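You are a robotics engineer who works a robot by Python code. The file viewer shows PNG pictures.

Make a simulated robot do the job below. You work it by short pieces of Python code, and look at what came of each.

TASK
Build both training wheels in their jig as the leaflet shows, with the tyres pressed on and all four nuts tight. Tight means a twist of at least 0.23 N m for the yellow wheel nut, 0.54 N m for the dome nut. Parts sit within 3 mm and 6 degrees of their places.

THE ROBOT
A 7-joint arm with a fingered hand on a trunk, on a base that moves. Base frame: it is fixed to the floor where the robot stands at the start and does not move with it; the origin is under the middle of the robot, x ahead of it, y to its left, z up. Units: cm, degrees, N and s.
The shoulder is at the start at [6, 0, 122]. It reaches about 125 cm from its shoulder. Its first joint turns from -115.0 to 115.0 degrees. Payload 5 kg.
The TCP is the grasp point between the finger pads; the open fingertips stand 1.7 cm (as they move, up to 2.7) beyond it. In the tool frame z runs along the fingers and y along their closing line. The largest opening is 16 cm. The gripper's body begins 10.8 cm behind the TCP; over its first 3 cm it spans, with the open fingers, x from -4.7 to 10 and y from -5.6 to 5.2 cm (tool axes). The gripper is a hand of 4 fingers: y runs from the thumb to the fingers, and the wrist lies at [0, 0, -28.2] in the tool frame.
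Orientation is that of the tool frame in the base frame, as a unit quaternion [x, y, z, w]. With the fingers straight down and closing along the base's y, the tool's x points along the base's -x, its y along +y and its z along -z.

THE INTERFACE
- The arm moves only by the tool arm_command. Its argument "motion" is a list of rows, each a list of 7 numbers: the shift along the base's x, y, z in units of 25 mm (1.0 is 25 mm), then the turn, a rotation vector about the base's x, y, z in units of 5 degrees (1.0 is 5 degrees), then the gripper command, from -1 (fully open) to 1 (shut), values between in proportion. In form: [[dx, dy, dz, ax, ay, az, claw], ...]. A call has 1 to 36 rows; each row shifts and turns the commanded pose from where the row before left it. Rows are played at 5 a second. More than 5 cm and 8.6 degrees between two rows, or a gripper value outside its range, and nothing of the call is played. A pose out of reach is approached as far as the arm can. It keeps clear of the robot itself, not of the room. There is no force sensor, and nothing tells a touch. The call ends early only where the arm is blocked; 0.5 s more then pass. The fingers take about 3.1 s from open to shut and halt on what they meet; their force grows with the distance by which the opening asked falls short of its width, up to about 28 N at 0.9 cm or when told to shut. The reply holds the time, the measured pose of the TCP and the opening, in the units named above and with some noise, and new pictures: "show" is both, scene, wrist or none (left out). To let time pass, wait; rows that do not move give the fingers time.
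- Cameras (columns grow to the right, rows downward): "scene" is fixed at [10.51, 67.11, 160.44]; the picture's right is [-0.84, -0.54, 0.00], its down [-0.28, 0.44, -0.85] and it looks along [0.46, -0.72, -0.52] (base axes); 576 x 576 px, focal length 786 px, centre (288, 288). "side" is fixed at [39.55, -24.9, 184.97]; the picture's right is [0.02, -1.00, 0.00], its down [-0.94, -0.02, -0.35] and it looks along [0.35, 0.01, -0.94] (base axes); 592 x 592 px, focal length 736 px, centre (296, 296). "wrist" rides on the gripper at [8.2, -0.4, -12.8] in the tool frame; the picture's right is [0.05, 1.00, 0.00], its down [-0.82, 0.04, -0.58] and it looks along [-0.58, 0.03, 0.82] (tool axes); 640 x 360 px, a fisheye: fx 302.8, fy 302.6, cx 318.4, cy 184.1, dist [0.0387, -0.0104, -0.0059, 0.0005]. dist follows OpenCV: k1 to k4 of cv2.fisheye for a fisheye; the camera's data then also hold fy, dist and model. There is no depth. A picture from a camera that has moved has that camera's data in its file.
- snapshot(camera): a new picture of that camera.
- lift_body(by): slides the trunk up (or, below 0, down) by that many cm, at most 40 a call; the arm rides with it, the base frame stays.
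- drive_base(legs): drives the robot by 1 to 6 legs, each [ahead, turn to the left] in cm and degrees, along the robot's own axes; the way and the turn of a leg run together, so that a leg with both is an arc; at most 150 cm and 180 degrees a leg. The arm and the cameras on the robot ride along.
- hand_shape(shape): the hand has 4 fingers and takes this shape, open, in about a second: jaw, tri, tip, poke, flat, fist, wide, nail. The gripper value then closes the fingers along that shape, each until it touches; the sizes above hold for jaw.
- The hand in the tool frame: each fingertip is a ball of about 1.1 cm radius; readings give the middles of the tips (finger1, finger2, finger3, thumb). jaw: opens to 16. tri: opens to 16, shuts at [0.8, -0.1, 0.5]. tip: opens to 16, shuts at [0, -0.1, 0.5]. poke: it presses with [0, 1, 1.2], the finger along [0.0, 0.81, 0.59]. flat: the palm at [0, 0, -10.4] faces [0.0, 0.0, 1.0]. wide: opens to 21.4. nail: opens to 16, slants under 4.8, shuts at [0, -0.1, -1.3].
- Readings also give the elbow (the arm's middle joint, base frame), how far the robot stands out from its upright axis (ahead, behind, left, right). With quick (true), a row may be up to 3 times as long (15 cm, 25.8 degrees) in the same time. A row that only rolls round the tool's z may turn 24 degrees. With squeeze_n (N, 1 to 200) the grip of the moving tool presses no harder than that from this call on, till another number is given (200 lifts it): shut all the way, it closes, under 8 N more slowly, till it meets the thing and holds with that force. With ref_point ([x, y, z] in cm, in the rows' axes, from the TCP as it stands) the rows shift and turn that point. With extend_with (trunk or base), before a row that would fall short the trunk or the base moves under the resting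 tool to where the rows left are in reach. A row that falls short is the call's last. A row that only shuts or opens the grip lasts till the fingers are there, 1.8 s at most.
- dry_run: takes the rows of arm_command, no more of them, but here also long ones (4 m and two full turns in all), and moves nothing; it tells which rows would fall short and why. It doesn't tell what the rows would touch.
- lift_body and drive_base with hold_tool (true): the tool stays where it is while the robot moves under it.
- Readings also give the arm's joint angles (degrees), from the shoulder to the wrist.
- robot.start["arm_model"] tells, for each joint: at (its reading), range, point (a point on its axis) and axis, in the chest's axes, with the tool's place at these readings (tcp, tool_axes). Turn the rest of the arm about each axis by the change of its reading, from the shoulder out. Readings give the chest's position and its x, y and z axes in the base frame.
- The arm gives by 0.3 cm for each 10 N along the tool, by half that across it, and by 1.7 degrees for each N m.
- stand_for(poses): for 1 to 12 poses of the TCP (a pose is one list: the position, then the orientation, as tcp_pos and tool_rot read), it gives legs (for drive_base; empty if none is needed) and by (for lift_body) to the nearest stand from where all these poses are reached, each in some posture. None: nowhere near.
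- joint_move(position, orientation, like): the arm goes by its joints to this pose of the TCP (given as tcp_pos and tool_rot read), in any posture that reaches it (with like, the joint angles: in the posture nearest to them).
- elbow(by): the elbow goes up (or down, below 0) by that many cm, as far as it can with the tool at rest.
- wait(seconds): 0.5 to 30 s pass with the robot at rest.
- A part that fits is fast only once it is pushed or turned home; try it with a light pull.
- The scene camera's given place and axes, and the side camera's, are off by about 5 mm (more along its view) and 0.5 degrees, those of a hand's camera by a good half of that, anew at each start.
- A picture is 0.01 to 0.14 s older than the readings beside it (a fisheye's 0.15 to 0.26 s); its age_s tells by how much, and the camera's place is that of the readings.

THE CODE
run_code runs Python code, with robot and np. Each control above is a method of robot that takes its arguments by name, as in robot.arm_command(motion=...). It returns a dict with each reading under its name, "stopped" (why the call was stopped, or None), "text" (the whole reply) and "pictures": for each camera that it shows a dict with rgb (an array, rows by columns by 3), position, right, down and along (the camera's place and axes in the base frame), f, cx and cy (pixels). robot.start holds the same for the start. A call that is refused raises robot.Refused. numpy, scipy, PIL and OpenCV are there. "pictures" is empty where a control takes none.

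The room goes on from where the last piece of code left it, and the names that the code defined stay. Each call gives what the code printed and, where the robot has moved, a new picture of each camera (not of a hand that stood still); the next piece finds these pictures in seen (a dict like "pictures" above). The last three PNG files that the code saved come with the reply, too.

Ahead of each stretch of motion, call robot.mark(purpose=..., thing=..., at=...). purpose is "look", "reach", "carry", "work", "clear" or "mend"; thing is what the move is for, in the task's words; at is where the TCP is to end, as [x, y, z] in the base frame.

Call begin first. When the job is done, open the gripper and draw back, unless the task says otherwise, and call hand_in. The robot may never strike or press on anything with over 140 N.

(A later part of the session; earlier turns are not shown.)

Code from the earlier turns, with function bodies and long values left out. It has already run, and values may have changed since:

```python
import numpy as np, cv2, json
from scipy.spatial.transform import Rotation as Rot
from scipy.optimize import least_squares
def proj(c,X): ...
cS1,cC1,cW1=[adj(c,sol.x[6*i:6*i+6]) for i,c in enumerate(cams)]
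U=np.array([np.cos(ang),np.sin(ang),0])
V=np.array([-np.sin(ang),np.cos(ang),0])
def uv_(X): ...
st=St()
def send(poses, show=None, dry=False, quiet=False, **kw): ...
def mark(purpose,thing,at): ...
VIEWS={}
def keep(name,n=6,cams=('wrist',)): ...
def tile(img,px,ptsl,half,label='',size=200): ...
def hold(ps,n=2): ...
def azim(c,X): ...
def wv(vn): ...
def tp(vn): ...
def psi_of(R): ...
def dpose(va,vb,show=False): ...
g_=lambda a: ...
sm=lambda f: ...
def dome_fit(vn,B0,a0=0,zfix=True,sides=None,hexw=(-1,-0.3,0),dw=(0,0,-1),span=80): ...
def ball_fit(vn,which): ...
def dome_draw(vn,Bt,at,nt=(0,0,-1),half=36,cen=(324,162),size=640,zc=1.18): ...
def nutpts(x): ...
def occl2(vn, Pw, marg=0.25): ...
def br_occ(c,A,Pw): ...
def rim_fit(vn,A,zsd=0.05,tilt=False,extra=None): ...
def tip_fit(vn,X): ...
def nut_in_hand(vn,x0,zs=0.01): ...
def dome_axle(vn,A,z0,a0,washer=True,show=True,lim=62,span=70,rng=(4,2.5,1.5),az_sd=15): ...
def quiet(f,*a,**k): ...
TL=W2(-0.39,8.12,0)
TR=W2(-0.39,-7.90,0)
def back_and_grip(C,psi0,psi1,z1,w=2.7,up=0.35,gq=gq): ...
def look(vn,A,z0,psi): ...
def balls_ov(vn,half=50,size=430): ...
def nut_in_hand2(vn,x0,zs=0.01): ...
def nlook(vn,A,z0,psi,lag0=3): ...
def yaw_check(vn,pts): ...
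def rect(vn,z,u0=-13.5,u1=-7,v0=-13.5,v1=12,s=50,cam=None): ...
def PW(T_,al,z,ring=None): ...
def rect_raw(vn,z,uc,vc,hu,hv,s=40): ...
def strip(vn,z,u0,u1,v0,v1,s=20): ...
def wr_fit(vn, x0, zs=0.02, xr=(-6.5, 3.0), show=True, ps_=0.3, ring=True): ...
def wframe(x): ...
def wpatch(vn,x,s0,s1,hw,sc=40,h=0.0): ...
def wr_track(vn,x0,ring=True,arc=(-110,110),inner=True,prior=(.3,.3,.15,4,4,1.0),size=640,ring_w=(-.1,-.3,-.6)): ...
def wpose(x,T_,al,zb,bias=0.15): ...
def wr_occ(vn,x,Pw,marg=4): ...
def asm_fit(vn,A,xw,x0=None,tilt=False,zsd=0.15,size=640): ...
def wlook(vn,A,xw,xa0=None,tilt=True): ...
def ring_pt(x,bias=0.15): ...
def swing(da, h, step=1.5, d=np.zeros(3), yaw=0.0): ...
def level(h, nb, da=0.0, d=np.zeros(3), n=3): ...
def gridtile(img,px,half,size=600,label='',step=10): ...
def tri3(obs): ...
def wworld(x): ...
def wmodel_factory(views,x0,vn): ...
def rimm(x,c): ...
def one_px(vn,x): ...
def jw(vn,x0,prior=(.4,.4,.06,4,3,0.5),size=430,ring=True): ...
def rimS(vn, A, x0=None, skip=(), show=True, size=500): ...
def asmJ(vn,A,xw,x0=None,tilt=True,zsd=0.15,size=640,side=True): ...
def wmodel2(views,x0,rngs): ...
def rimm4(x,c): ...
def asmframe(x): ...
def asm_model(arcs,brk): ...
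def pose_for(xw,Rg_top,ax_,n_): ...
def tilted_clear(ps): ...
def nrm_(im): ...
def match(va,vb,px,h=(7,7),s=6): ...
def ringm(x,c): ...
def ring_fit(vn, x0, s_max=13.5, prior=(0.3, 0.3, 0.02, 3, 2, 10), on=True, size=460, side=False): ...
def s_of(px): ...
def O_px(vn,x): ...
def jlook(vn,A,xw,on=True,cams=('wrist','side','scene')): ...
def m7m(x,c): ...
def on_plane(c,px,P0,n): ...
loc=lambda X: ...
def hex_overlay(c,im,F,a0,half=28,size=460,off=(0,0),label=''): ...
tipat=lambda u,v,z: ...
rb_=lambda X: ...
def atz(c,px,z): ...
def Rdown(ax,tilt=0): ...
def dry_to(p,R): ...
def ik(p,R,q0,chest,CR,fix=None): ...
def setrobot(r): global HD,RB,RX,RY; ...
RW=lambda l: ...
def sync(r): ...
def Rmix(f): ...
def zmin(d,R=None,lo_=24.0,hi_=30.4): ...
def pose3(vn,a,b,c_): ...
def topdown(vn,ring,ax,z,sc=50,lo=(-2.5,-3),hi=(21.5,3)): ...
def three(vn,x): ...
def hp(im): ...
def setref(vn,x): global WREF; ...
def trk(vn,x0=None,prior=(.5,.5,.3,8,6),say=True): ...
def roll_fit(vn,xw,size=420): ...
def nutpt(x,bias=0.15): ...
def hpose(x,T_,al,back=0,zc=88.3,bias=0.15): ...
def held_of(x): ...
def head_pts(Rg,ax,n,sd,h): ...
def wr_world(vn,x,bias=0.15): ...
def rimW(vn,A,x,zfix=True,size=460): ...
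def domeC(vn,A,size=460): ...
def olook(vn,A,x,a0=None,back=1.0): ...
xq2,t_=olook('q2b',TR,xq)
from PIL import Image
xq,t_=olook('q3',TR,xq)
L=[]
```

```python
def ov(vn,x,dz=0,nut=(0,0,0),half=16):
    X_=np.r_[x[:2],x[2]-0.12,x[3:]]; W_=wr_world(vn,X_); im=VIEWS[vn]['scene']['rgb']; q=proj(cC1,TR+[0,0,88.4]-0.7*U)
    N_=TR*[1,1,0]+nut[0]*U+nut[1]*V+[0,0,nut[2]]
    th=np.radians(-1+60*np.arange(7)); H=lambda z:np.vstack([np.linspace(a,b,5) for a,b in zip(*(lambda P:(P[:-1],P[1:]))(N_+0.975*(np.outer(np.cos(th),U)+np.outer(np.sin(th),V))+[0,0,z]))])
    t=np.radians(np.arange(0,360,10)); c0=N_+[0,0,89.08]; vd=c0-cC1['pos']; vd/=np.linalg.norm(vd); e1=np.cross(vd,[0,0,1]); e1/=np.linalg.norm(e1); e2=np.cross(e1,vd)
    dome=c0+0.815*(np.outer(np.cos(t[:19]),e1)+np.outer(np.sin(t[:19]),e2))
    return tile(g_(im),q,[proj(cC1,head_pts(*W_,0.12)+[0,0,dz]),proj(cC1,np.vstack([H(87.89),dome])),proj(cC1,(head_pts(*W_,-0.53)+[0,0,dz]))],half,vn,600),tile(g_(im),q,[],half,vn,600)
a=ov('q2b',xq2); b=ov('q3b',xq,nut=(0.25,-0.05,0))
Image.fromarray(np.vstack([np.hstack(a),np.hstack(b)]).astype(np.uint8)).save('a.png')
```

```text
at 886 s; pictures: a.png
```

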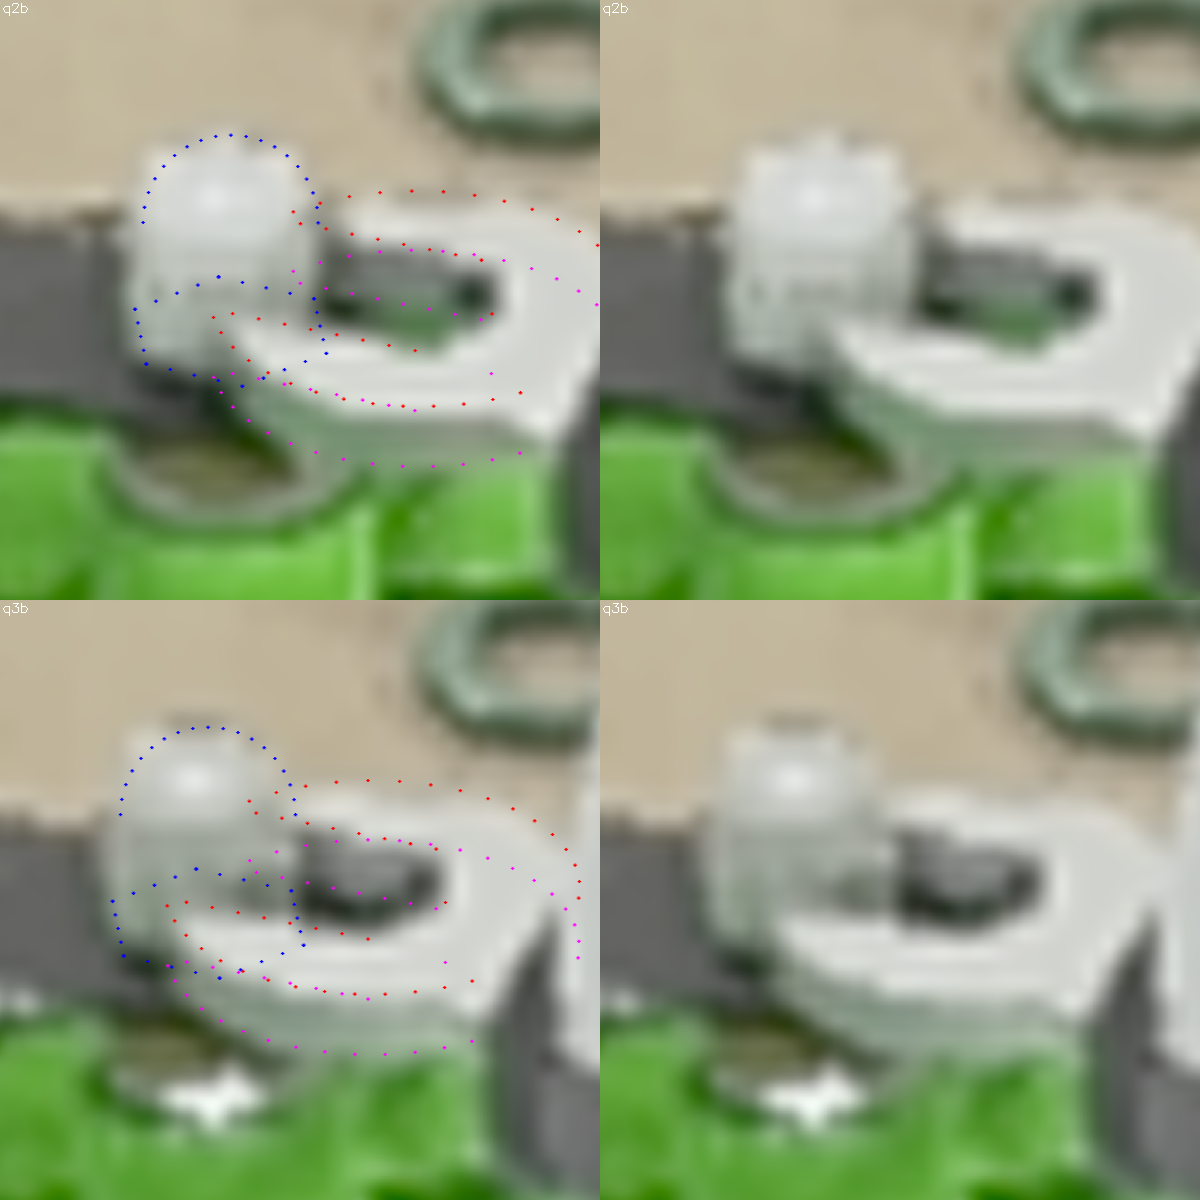

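```python
def hexfit(vn,pix):
    # pix: list of (k, z, px) corners
    c,im=wv(vn)
    def f(y):
        return np.concatenate([proj(c,TR*[1,1,0]+(y[0]+0.975*np.cos(np.radians(y[2]+60*k)))*U+(y[1]+0.975*np.sin(np.radians(y[2]+60*k)))*V+[0,0,z+y[3]])-px for k,z,px in pix]+[[y[3]*2]])
    s=least_squares(f,[0,0,-1,0]); print(vn,np.round(s.x,2),'res',np.round(np.abs(s.fun).max(),2),'sd',np.round(np.sqrt(np.diag(np.linalg.inv(s.jac.T@s.jac)))*0.4,2))
def untile(vn,t,x0):
    c,im=wv(vn); q=proj(c,TR+[0,0,88.5]); d=np.linalg.norm(c['pos']-(TR+[0,0,88.3])); h=int(500/d); sc=420/(2*h)
    return q-h+(np.array(t,float)-[x0,0]+0.5)/sc
def auto(vn,x0,tp_):
    c,im=wv(vn); o=[]
    for z,t in tp_:
        px=untile(vn,t,x0); k=np.argmin([np.linalg.norm(proj(c,TR*[1,1,0]+0.975*(np.cos(np.radians(-3+60*k))*U+np.sin(np.radians(-3+60*k))*V)+[0,0,z])-px) for k in range(6)]); o.append((k,z,px))
    hexfit(vn,o)
auto('g1',840,[(88.66,(1055,83)),(88.66,(1120,205)),(88.66,(1092,340)),(87.92,(1135,58)),(87.92,(1198,180)),(87.92,(1168,302)),(88.66,(965,107))])
auto('f3_2',420,[(88.66,(660,77)),(88.66,(580,165)),(88.66,(578,318)),(87.92,(497,128)),(87.92,(500,272))])
auto('f3_1',0,[(88.66,(265,118)),(88.66,(163,183)),(88.66,(120,298)),(87.92,(97,117)),(87.92,(55,243))])
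ts=[]
for vn in ('g1','f3_2','e17'):
    try:
        x_,B_,t_=dome_axle(vn,TR,87.89,-4); ts.append(t_)
    except Exception as e: print(vn,e)
Image.fromarray(np.hstack(ts).astype(np.uint8)).save('a.png')
```

```text
g1 [ 0.07  0.02 -3.57  0.02] res 0.67 sd [0.07 0.01 0.51 0.06]
f3_2 [ 0.04 -0.02 -3.27  0.14] res 0.58 sd [0.08 0.12 1.17 0.13]
f3_1 [-0.3  -0.29 -3.9  -0.22] res 0.71 sd [0.1  0.16 1.44 0.14]
fit n 36 mad 0.10 inl 1.00 x [-0.102, -0.012, 0.052, -0.0, -0.0] sd [0.016, 0.014, 0.022, 0.0, 0.0]
fit n 55 mad 0.30 inl 0.73 x [0.093, 0.022, 87.934, -3.591] sd [0.009, 0.007, 0.013, 2.002]
g1 nut bottom 87.93 corner -3.6 axle [-0.4  -7.89] in tool [  7.66 -10.29  -3.33]
fit n 47 mad 0.07 inl 1.00 x [0.07, 0.036, 0.038, -0.0, 0.0] sd [0.016, 0.015, 0.018, 0.0, 0.0]
fit n 55 mad 0.21 inl 0.82 x [-0.045, -0.091, 87.863, -2.894] sd [0.011, 0.013, 0.015, 3.474]
f3_2 nut bottom 87.86 corner -2.9 axle [-0.36 -7.96] in tool [ 7.36 14.04  0.22]
fit n 43 mad 0.16 inl 0.93 x [-0.169, 0.052, -0.041, -0.0, -0.0] sd [0.008, 0.008, 0.021, 0.0, 0.0]
fit n 59 mad 0.25 inl 0.81 x [0.04, -0.001, 87.991, -0.422] sd [0.013, 0.009, 0.022, 1.968]
e17 nut bottom 87.99 corner -0.4 axle [-0.52 -7.85] in tool [ 0.13 -0.15  0.04]
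at 886 s; pictures: a.png
```

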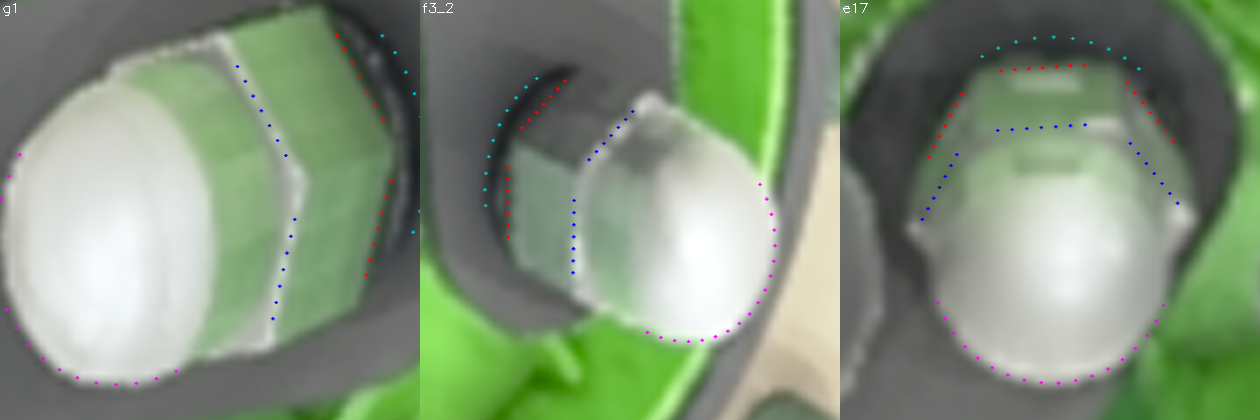

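```python
def swingA(A,da,step=1.5,d=np.zeros(3),yaw=0.0):
    C=A*[1,1,0]+[0,0,st.p[2]]
    return swing(da,st.R.inv().apply(C-st.p),step,d,yaw)
ps=swingA(TR,-4.0,1.4)
r=send(hold(ps,3),show='wrist')
xq,t_=olook('q4',TR,xq)
a=ov('q4',xq)
Image.fromarray(np.hstack(a).astype(np.uint8)).save('b.png'); Image.fromarray(t_.astype(np.uint8)).save('a.png')
```

```text
t 887.5 stop None bench [-9.99 -5.43 88.16] err [-0.4   0.13 -0.09] rerr [0.42 0.2  0.22] w 0.52 q [13.7, 34.8, -7.2, 133.9, -4.8, 11.0, 84.2] elbow [-18.95   6.24 160.4 ]
q4 wrench [-9.66, -0.16, -0.42, -0.74, -0.05, 5.4] n 5 cc [0.93, 0.86, 0.71, 0.98, 0.99] res 0.18
  alpha 161.2 hand 160.3 rim [-0.14 -8.08] slot [-1.31 -7.97 88.4 ] rim ahead 1.18 left -0.05 twist 0.12 0.31 arm err [-0.35  0.11  0.13] [-0.22 -0.09  0.12] w 0.52
at 889 s; pictures: scene, wrist, side, b.png, a.png
```

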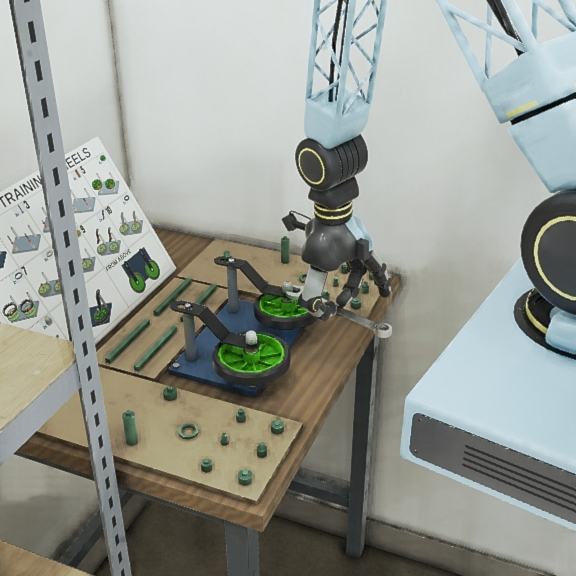

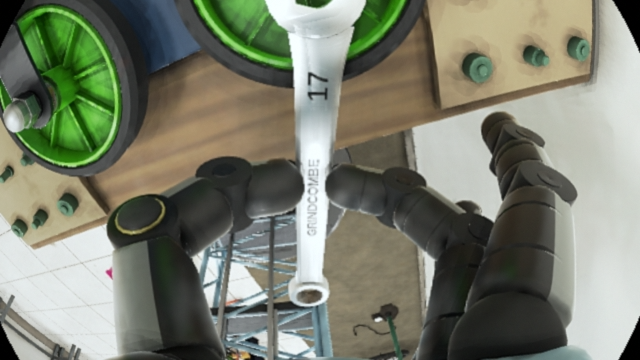

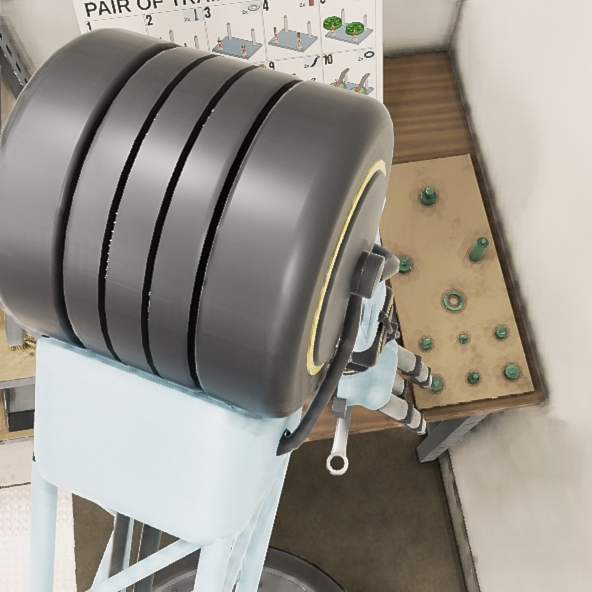

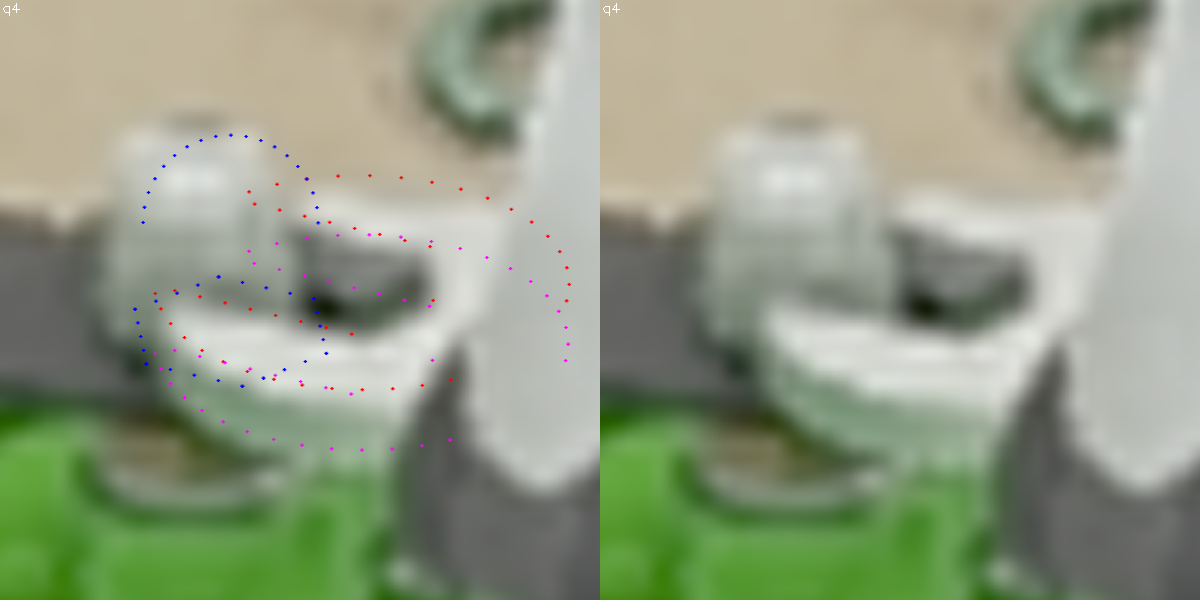

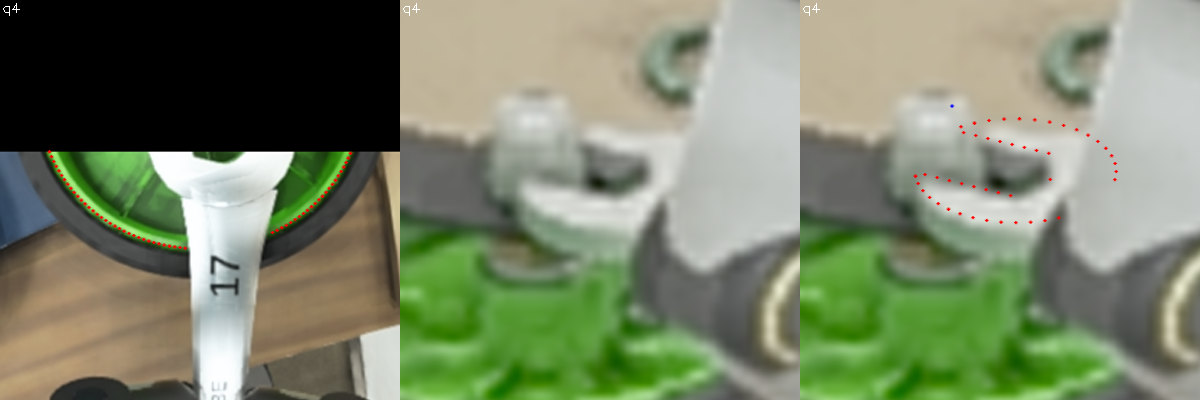

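```python
vs=[v for v in VIEWS if v.startswith('g') and 'scene' in VIEWS[v] and VIEWS[v]['r']['t']>745]
print([(v,VIEWS[v]['r']['t']) for v in vs])
q=proj(cC1,TL+[0,0,88.4])
ts=[tile(g_(VIEWS[v]['scene']['rgb']),q,[],22,v,400) for v in vs[:9]]
while len(ts)<9: ts.append(np.zeros_like(ts[0]))
Image.fromarray(np.vstack([np.hstack(ts[i:i+3]) for i in (0,3,6)]).astype(np.uint8)).save('a.png')
keep('q4b',16,('wrist','scene'))
q=proj(cC1,TR+[0,0,87])
a=VIEWS['q2b']['scene']['rgb']; b=VIEWS['q4b']['scene']['rgb']
ga=cv2.cvtColor(a,cv2.COLOR_RGB2GRAY); gb=cv2.cvtColor(b,cv2.COLOR_RGB2GRAY)
Image.fromarray(tile(g_(np.dstack([ga,gb,gb])),q+[-25,0],[],60,'red: before, cyan: now',1100).astype(np.uint8)).save('b.png')
```

```text
[('g6', 750.7), ('g8s', 753.6)]
at 895 s; pictures: a.png, b.png
```

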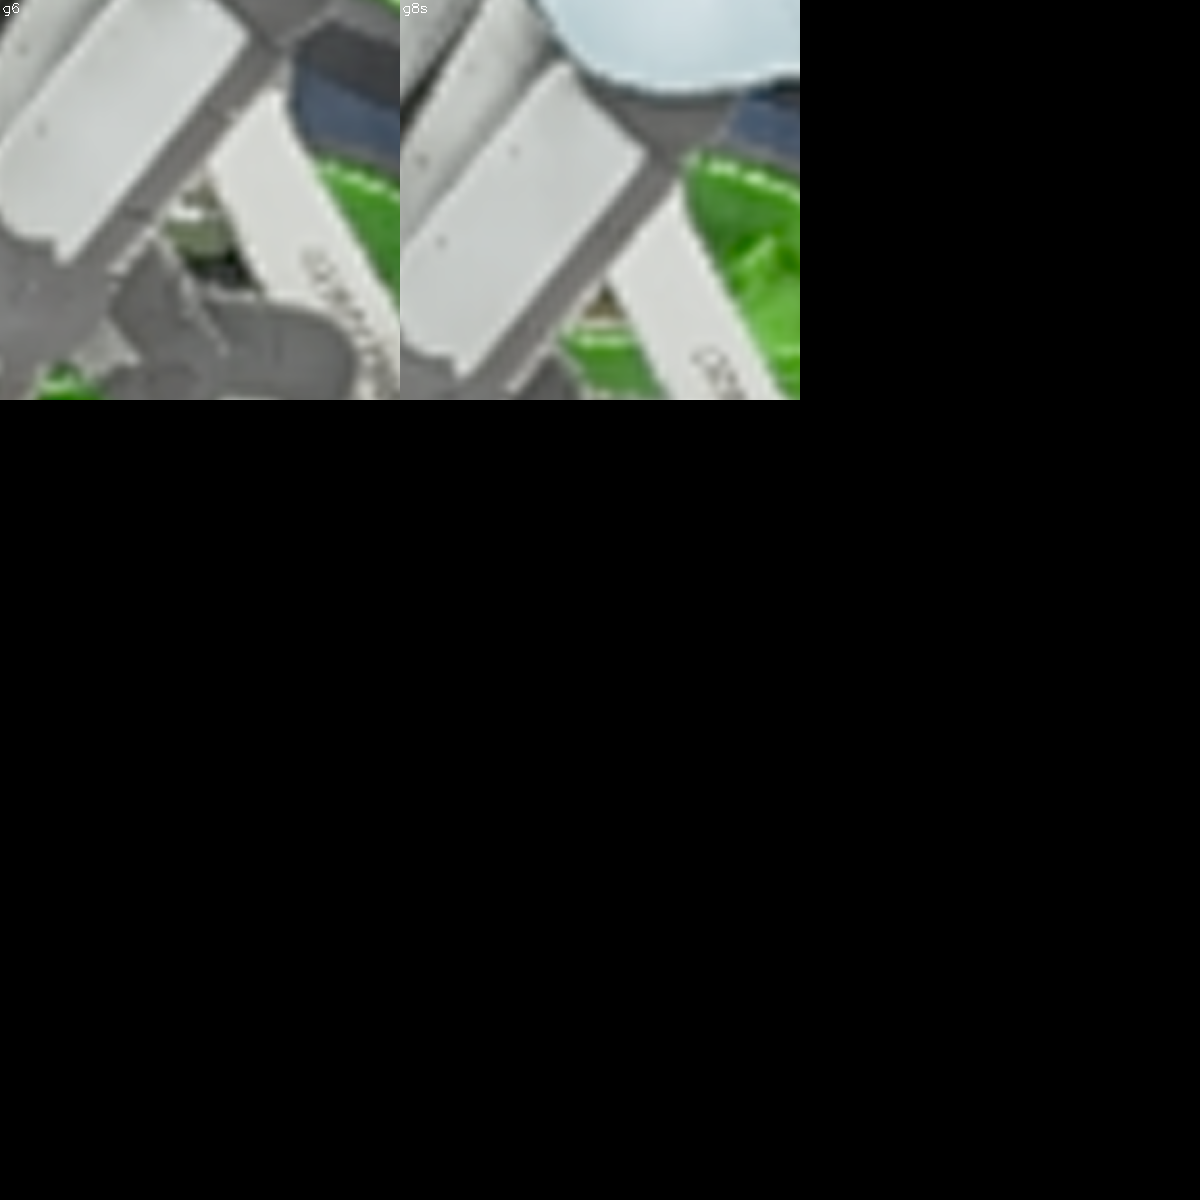

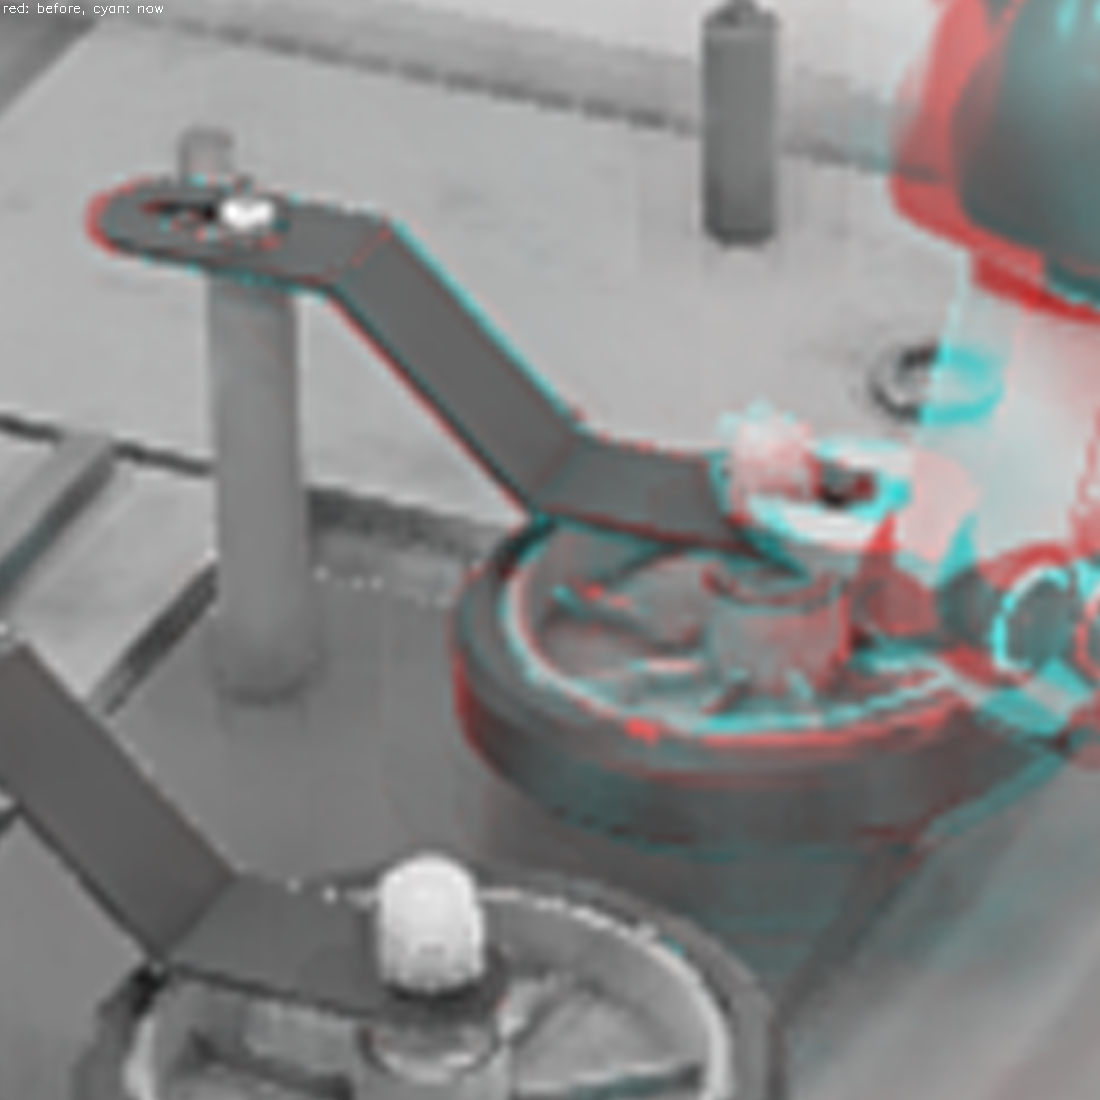

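```python
sl=np.cos(np.radians(-3))*U+np.sin(np.radians(-3))*V
mark('work','right dome nut',st.p+0.8*sl)
ps=[(st.p-sl*d+[0,0,z]+V*v,st.R,1.0) for d,z,v in ((0.25,0,0),(0.5,0.03,0.02),(0.7,0.12,0.04),(0.75,0.2,0.05))]
r=send(hold(ps,3),show='wrist')
xq,t_=olook('q5',TR,xq)
a=ov('q5',xq)
Image.fromarray(np.hstack(a).astype(np.uint8)).save('b.png'); Image.fromarray(t_.astype(np.uint8)).save('a.png')
```

```text
t 897.1 stop None bench [-10.53  -5.33  88.43] err [-0.2   0.19 -0.03] rerr [0.45 0.19 0.23] w 0.4 q [14.0, 34.2, -7.2, 134.7, -4.8, 10.7, 83.9] elbow [-19.49   6.2  160.48]
q5 wrench [-9.67, -0.34, -0.25, -0.86, 0.78, 5.4] n 5 cc [0.84, 0.85, 0.9, 0.98, 0.99] res 0.17
  alpha 161.3 hand 160.3 rim [-0.37 -7.79] slot [-1.81 -7.48 88.39] rim ahead 1.45 left -0.25 twist 0.23 0.31 arm err [-0.23 -0.15  0.01] [-0.08 -0.11  0.19] w 0.4
at 897 s; pictures: scene, wrist, side, b.png, a.png
```

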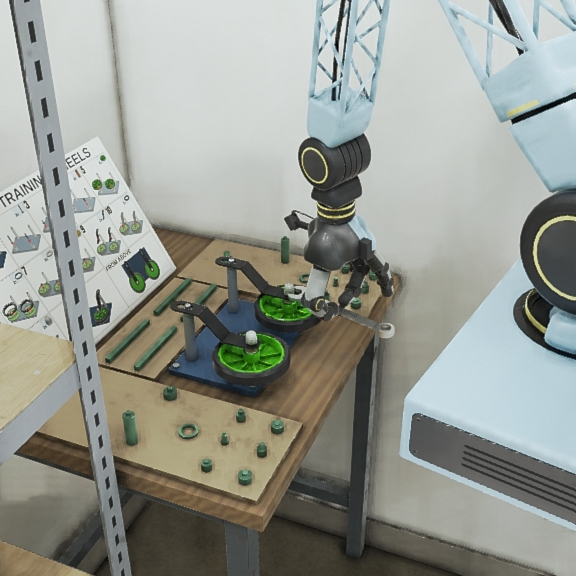

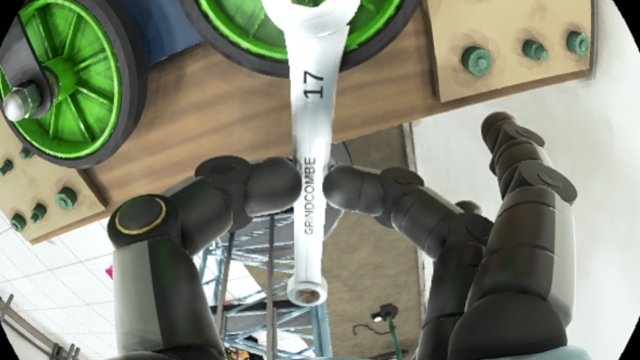

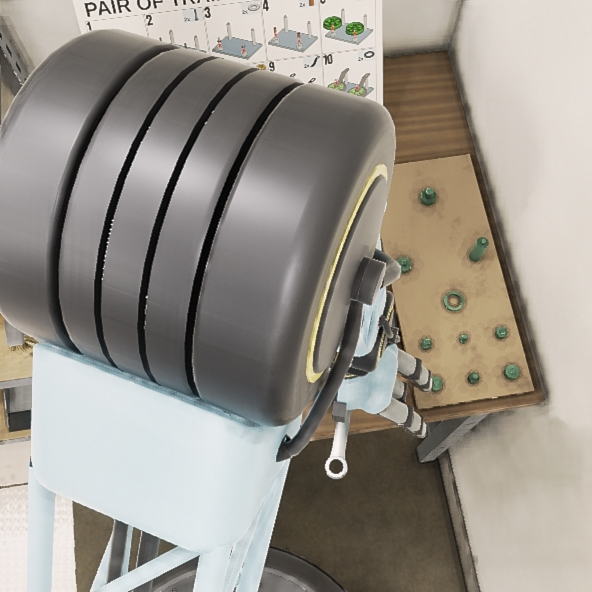

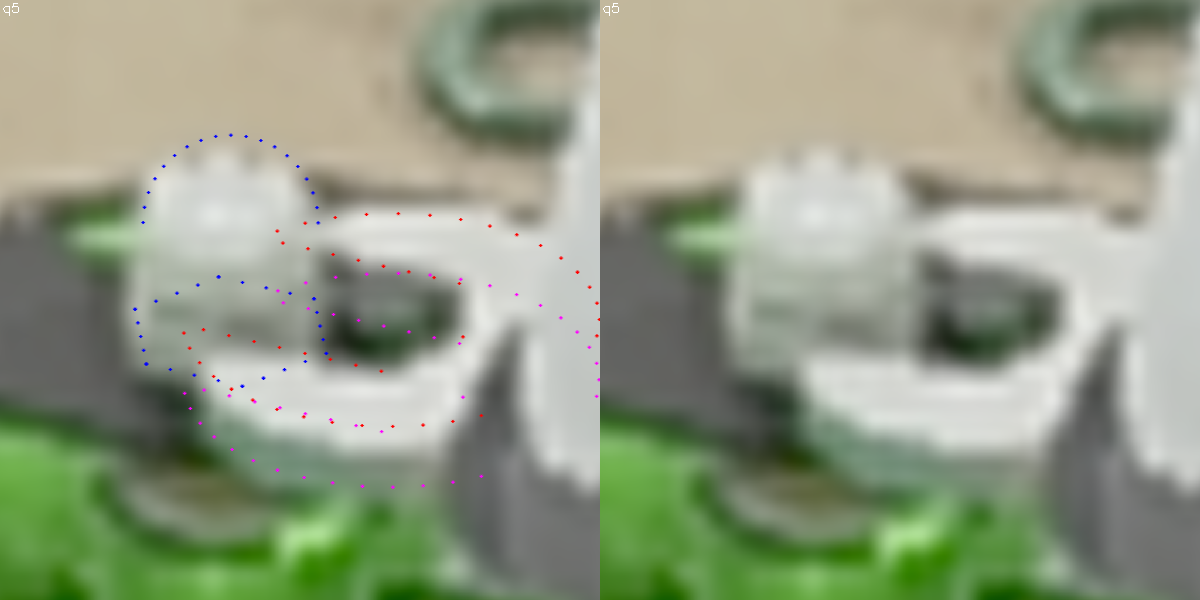

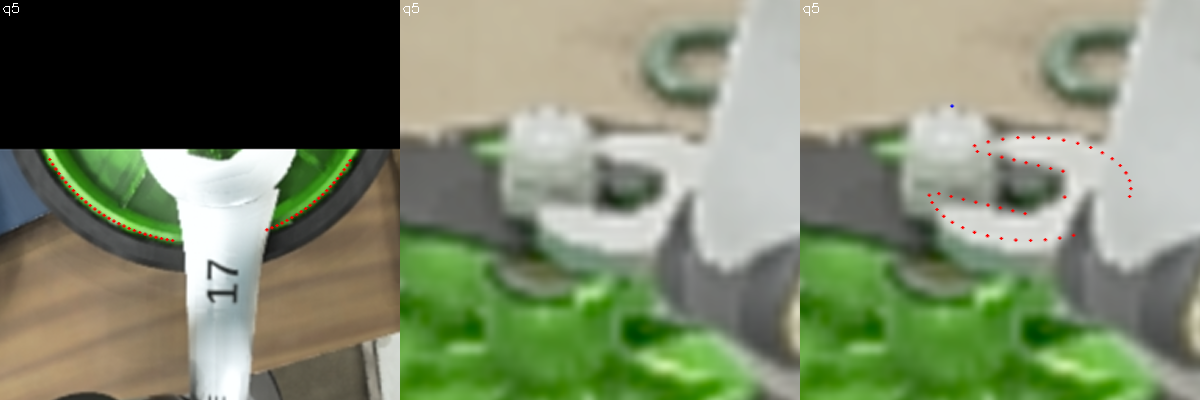

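```python
keep('q5b',16,('wrist','scene'))
rows=[]
for vn in ('q4b','q5b'):
    c,im=wv(vn)
    rows.append(np.hstack([tile(im,(315,40),[],60,vn,400),tile(im,(312,185),[],50,vn,400),tile(im,(308,285),[],35,vn,400)]))
Image.fromarray(np.vstack(rows).astype(np.uint8)).save('a.png')
print(VIEWS['q4b']['r']['fingertips'],VIEWS['q5b']['r']['fingertips'])
```

```text
[[2.99, 9.46, 0.34], [-0.01, 1.4, -1.0], [-2.99, 9.45, 0.48], [0.01, -1.84, -1.34]] [[2.99, 9.46, 0.34], [0.05, 1.21, -1.11], [-2.99, 9.45, 0.48], [-0.06, -2.0, -1.15]]
at 897 s; pictures: a.png
```

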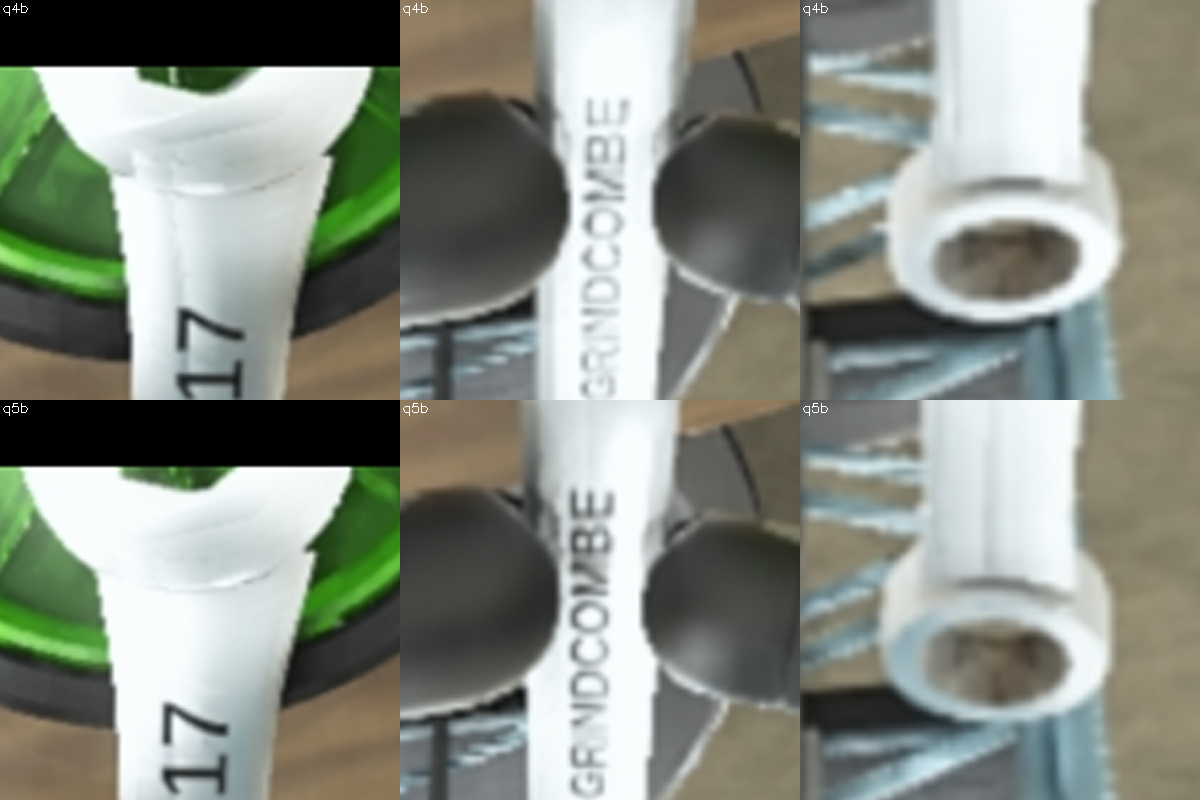

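```python
for vn in ('q2b','q3b','q4b','q5b'):
    x=trk(vn,xq if vn=='q5b' else xq2,prior=(.5,.5,.1,8,6),say=False)
    ro,_=quiet(roll_fit,vn,x); print(vn,np.round(x,2),'roll %.1f'%ro,VIEWS[vn]['r']['fingertips'][1::2],VIEWS[vn]['r']['width'])
for a,b in (('q2b','q3b'),('q3b','q4b'),('q4b','q5b'),('q2b','q4b'),('q2b','q5b')):
    d=quiet(dpose,a,b); dc=VIEWS[b]['cmd']-VIEWS[a]['cmd']; dr=(VIEWS[b]['R']*VIEWS[a]['R'].inv()).as_rotvec(degrees=True)
    e=d[:3]-dc; er=(Rot.from_rotvec(d[3:],degrees=True)*Rot.from_rotvec(dr,degrees=True).inv()).as_rotvec(degrees=True)
    print(a,b,'excess uvz',np.round([e@U,e@V,e[2]],2),'rot',np.round([er@U,er@V,er[2]],2))
q=proj(cC1,TR+[0,0,87])
a=VIEWS['q2b']['scene']['rgb']; b=VIEWS['q5b']['scene']['rgb']
ga=cv2.cvtColor(a,cv2.COLOR_RGB2GRAY); gb=cv2.cvtColor(b,cv2.COLOR_RGB2GRAY)
Image.fromarray(tile(g_(np.dstack([ga,gb,gb])),q+[-25,0],[],60,'red: before, cyan: now',1000).astype(np.uint8)).save('b.png')
```

```text
q2b [-9.65 -0.17 -0.42 -0.63  0.02  5.4 ] roll 4.7 [[-0.01, 1.4, -1.0], [0.01, -1.84, -1.34]] 0.54
q3b [-9.66 -0.16 -0.41 -0.47  0.24  5.4 ] roll 4.7 [[-0.01, 1.4, -1.0], [0.01, -1.84, -1.34]] 0.52
q4b [-9.66 -0.16 -0.41 -0.53 -0.41  5.4 ] roll 5.0 [[-0.01, 1.4, -1.0], [0.01, -1.84, -1.34]] 0.52
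q5b [-9.68 -0.34 -0.24 -0.86  0.83  5.4 ] roll -0.0 [[0.05, 1.21, -1.11], [-0.06, -2.0, -1.15]] 0.4
q2b q3b excess uvz [-0.23  0.01  0.07] rot [ 0.19  0.04 -0.11]
q3b q4b excess uvz [-0.61 -0.15 -1.34] rot [-2.73  1.49  2.45]
q4b q5b excess uvz [0.2  0.03 0.04] rot [-0.03 -0.07  0.19]
q2b q4b excess uvz [-1.04 -0.29 -0.82] rot [-0.98  0.68  3.61]
q2b q5b excess uvz [-0.79 -0.48 -2.02] rot [-3.32  1.21  2.57]
at 897 s; pictures: b.png
```

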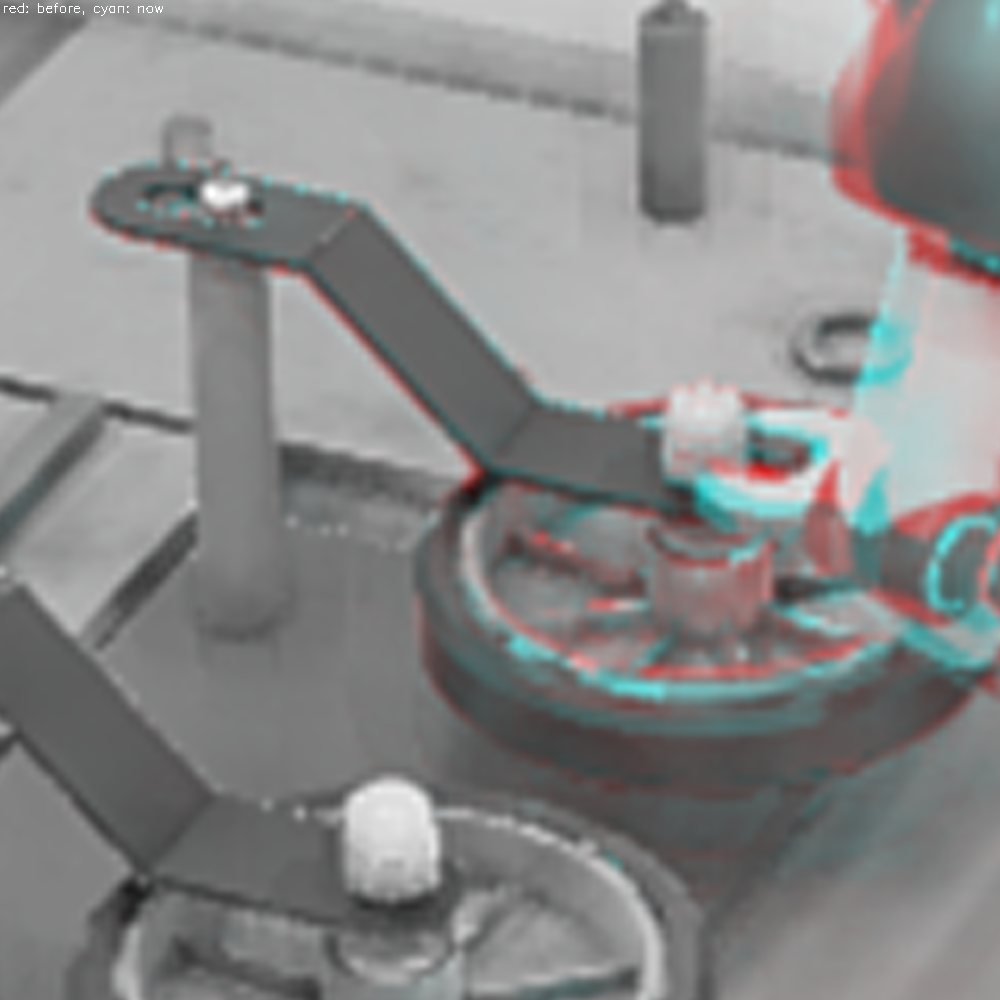

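```python
ts=[]
for vn in ('g5','g6','g7','g8','g9_0','g10'):
    if vn not in VIEWS: continue
    c,im=wv(vn); q=proj(c,TL+[0,0,88.4]); p,R=tp(vn)
    print(vn,np.round(uv_(p),2),np.round(uv_(VIEWS[vn]['cmd']),2),round(psi_of(VIEWS[vn]['R']),1),np.round(R.inv().apply(TL+[0,0,88.3]-p),2),VIEWS[vn]['r']['width'],VIEWS[vn]['r']['fingertips'][1::2])
    ts.append(tile(g_(im),q,[],36,vn,420))
while len(ts)<6: ts.append(np.zeros_like(ts[0]))
Image.fromarray(np.vstack([np.hstack(ts[:3]),np.hstack(ts[3:])]).astype(np.uint8)).save('a.png')
```

```text
g5 [-10.6   -0.21  81.47] [-10.54  -0.35  81.6 ] 89.0 [ -8.44 -10.13  -6.81] 0.58 [[-0.02, 1.42, -1.01], [-0.06, -1.97, -1.32]]
g6 [-6.94 15.38 90.6 ] [-6.78 15.5  90.74] -48.5 [-9.79 -0.18  2.28] 0.54 [[-0.06, 1.43, -1.14], [-0.06, -1.97, -1.32]]
g7 [-6.81 15.54 89.22] [-6.68 15.62 89.24] -48.5 [-9.82 -0.21  0.89] 0.53 [[-0.06, 1.43, -1.14], [-0.06, -1.97, -1.32]]
g8 [-6.91 15.5  88.63] [-6.71 15.62 88.64] -48.5 [-9.84 -0.06  0.37] 0.54 [[-0.06, 1.43, -1.14], [-0.06, -1.97, -1.32]]
g9_0 [-6.17 15.95 88.63] [-6.18 16.11 88.64] -52.5 [-9.73 -0.28  0.31] 0.53 [[-0.06, 1.43, -1.14], [-0.06, -1.97, -1.32]]
g10 [-6.29 16.06 88.02] [-6.18 16.11 88.09] -52.5 [-9.89 -0.19 -0.21] 0.54 [[-0.06, 1.43, -1.14], [-0.06, -1.97, -1.32]]
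at 897 s; pictures: a.png
```

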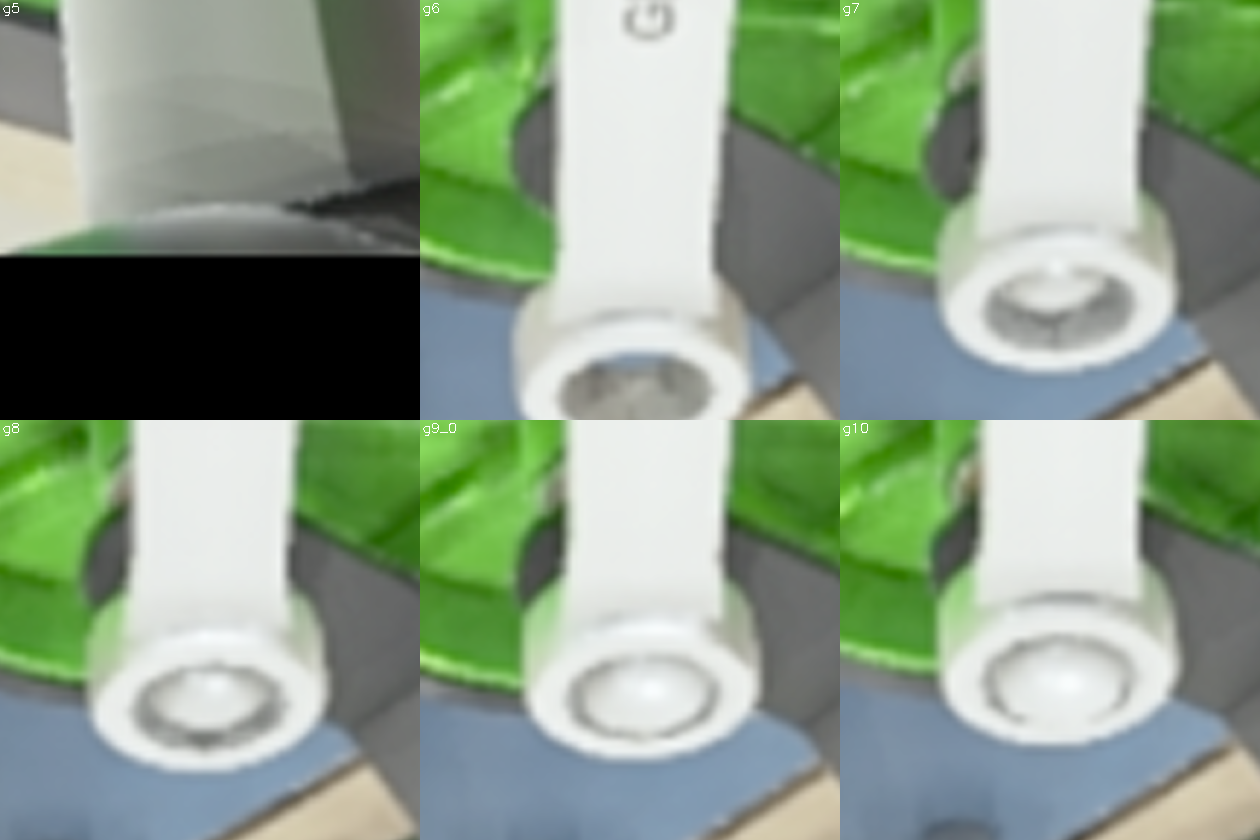

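```python
ts=[]
for vn in ('m1','m2','m3','m4','m5','m6','m7','m8','m9'):
    if vn not in VIEWS: continue
    c,im=wv(vn); q=proj(c,TL+[0,0,88.4]); p,R=tp(vn)
    print(vn,VIEWS[vn]['r']['t'],np.round(uv_(p),2),np.round(uv_(VIEWS[vn]['cmd']),2),round(psi_of(VIEWS[vn]['R']),1),np.round(R.inv().apply(TL+[0,0,88.3]-p),2),VIEWS[vn]['r']['width'],VIEWS[vn]['r']['fingertips'][1::2])
    ts.append(tile(g_(im),q,[],40,vn,400))
while len(ts)<9: ts.append(np.zeros_like(ts[0]))
Image.fromarray(np.vstack([np.hstack(ts[:3]),np.hstack(ts[3:6]),np.hstack(ts[6:])]).astype(np.uint8)).save('a.png')
print([(v,VIEWS[v]['r']['t']) for v in VIEWS if 'r' in VIEWS[v] and VIEWS[v]['r'].get('t',0)>755])
```

```text
m1 782.2 [-4.55 18.11 86.31] [-4.42 18.18 86.41] -66.5 [-10.95  -0.22   0.99] 4.12 [[-0.06, 3.11, 0.63], [0.01, -3.23, 0.31]]
m2 784.3 [-4.51 18.13 86.3 ] [-4.42 18.18 86.41] -66.5 [-10.97  -0.26   0.98] 1.58 [[-0.04, 1.69, 0.54], [-0.05, -1.94, 0.29]]
m3 787.4 [-4.92 16.8  88.88] [-4.83 16.86 89.03] -63.5 [-9.79  0.18  0.56] 1.54 [[-0.04, 1.69, 0.54], [-0.05, -1.94, 0.29]]
m4 789.5 [-5.09 16.71 89.37] [-4.98 16.79 89.53] -62.0 [-9.79  0.11  1.07] 0.0 [[-0.01, 0.86, 0.72], [-0.03, -1.17, 0.35]]
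m5 792.3 [-2.65 15.23 86.4 ] [-2.5  15.3  86.46] -68.9 [-7.65 -0.55  0.72] 3.65 [[0.07, 2.81, 0.64], [-0.06, -3.09, 0.44]]
m6 795.3 [-2.47 15.33 86.6 ] [-2.35 15.39 86.53] -68.9 [-7.6  -0.75  0.92] 1.34 [[0.0, 1.34, 0.58], [0.02, -1.96, 0.32]]
m7 799.8 [-3.97 13.09 88.73] [-3.88 13.15 88.71] -54.8 [-6.13  0.01  0.28] 0.0 [[0.05, 1.23, 0.86], [-0.06, -0.39, 0.1]]
m8 799.8 [-3.97 13.09 88.73] [-3.88 13.15 88.71] -54.8 [-6.13  0.01  0.28] 0.0 [[0.05, 1.23, 0.86], [-0.06, -0.39, 0.1]]
m9 800.4 [-3.97 13.1  88.76] [-3.88 13.15 88.71] -54.8 [-6.14 -0.01  0.3 ] 0.0 [[-0.01, 1.03, 0.78], [-0.06, -0.81, 0.24]]
[('n0', 800.4), ('n1', 809.2), ('n2', 812.3), ('n3', 814.0), ('n4', 817.1), ('n5', 823.4), ('n6', 830.1), ('n7', 833.6), ('n8', 835.5), ('n9', 837.6), ('g10', 756.0), ('g11', 757.3), ('g12_0', 758.6), ('g12_1', 759.9), ('g12_2', 761.2), ('g12_3', 762.5), ('g12_4', 763.8), ('g12_5', 765.1), ('g12_6', 766.4), ('g12_7', 767.7), ('g12_8', 769.1), ('g13_0', 770.2), ('g13_1', 771.3), ('g13_2', 772.4), ('g13_3', 773.5), ('g14', 775.5), ('m0', 775.5), ('m1', 782.2), ('m2', 784.3), ('m2f', 784.3), ('m3', 787.4), ('m4', 789.5), ('m5', 792.3), ('m6', 795.3), ('m7', 799.8), ('m8', 799.8), ('m9', 800.4), ('o1', 839.2), ('o2', 843.0), ('o3', 844.3), ('o4', 848.0), ('o5', 851.1), ('o6', 853.1), ('o7', 858.2), ('o8', 865.5), ('o9', 869.4), ('p1', 872.9), ('p2', 873.6), ('p3', 878.5), ('q1', 882.9), ('q2', 884.6), ('q2b', 884.6), ('q3', 886.1), ('q3b', 886.1), ('q4', 887.5), ('q4b', 887.5), ('q5', 897.1), ('q5b', 897.1)]
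at 897 s; pictures: a.png
```

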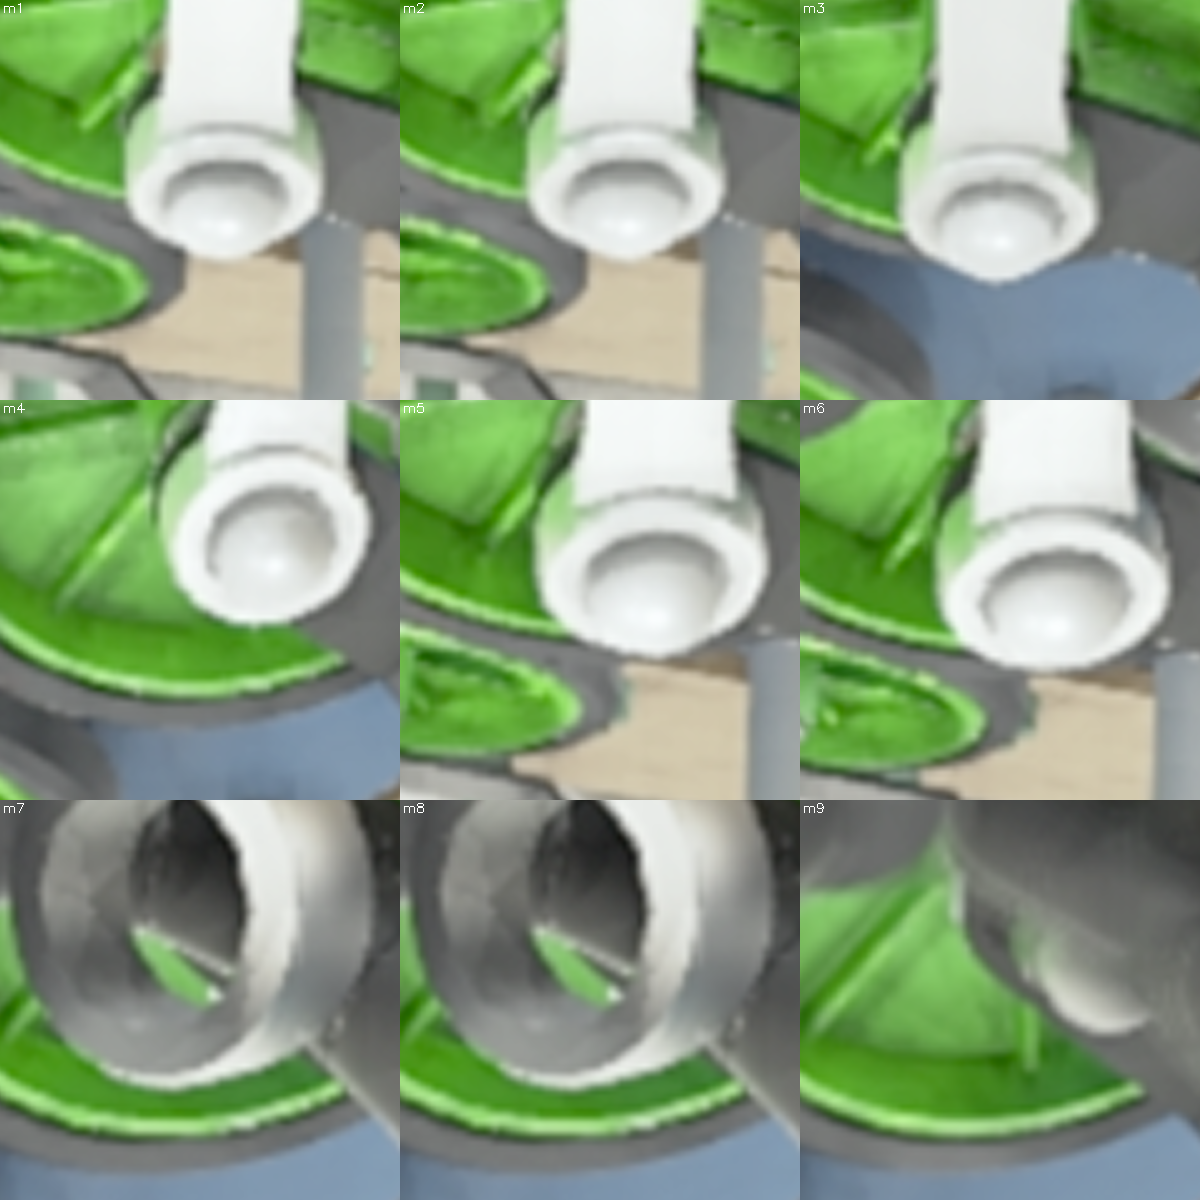

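```python
ts=[]
for vn in ('g2','g3','g4','o4','o5','o6','p1','p2','p3'):
    if vn not in VIEWS: continue
    c,im=wv(vn); ts.append(cv2.putText(cv2.resize(im,(420,236)),vn,(4,14),0,0.5,(255,0,0),1))
while len(ts)<9: ts.append(np.zeros_like(ts[0]))
Image.fromarray(np.vstack([np.hstack(ts[:3]),np.hstack(ts[3:6]),np.hstack(ts[6:])]).astype(np.uint8)).save('a.png')
im=robot.start['pictures']['side']['rgb']; Image.fromarray(cv2.resize(im[0:260,100:460],None,fx=3.4,fy=3.4,interpolation=cv2.INTER_CUBIC)).save('b.png')
```

```text
at 897 s; pictures: a.png, b.png
```

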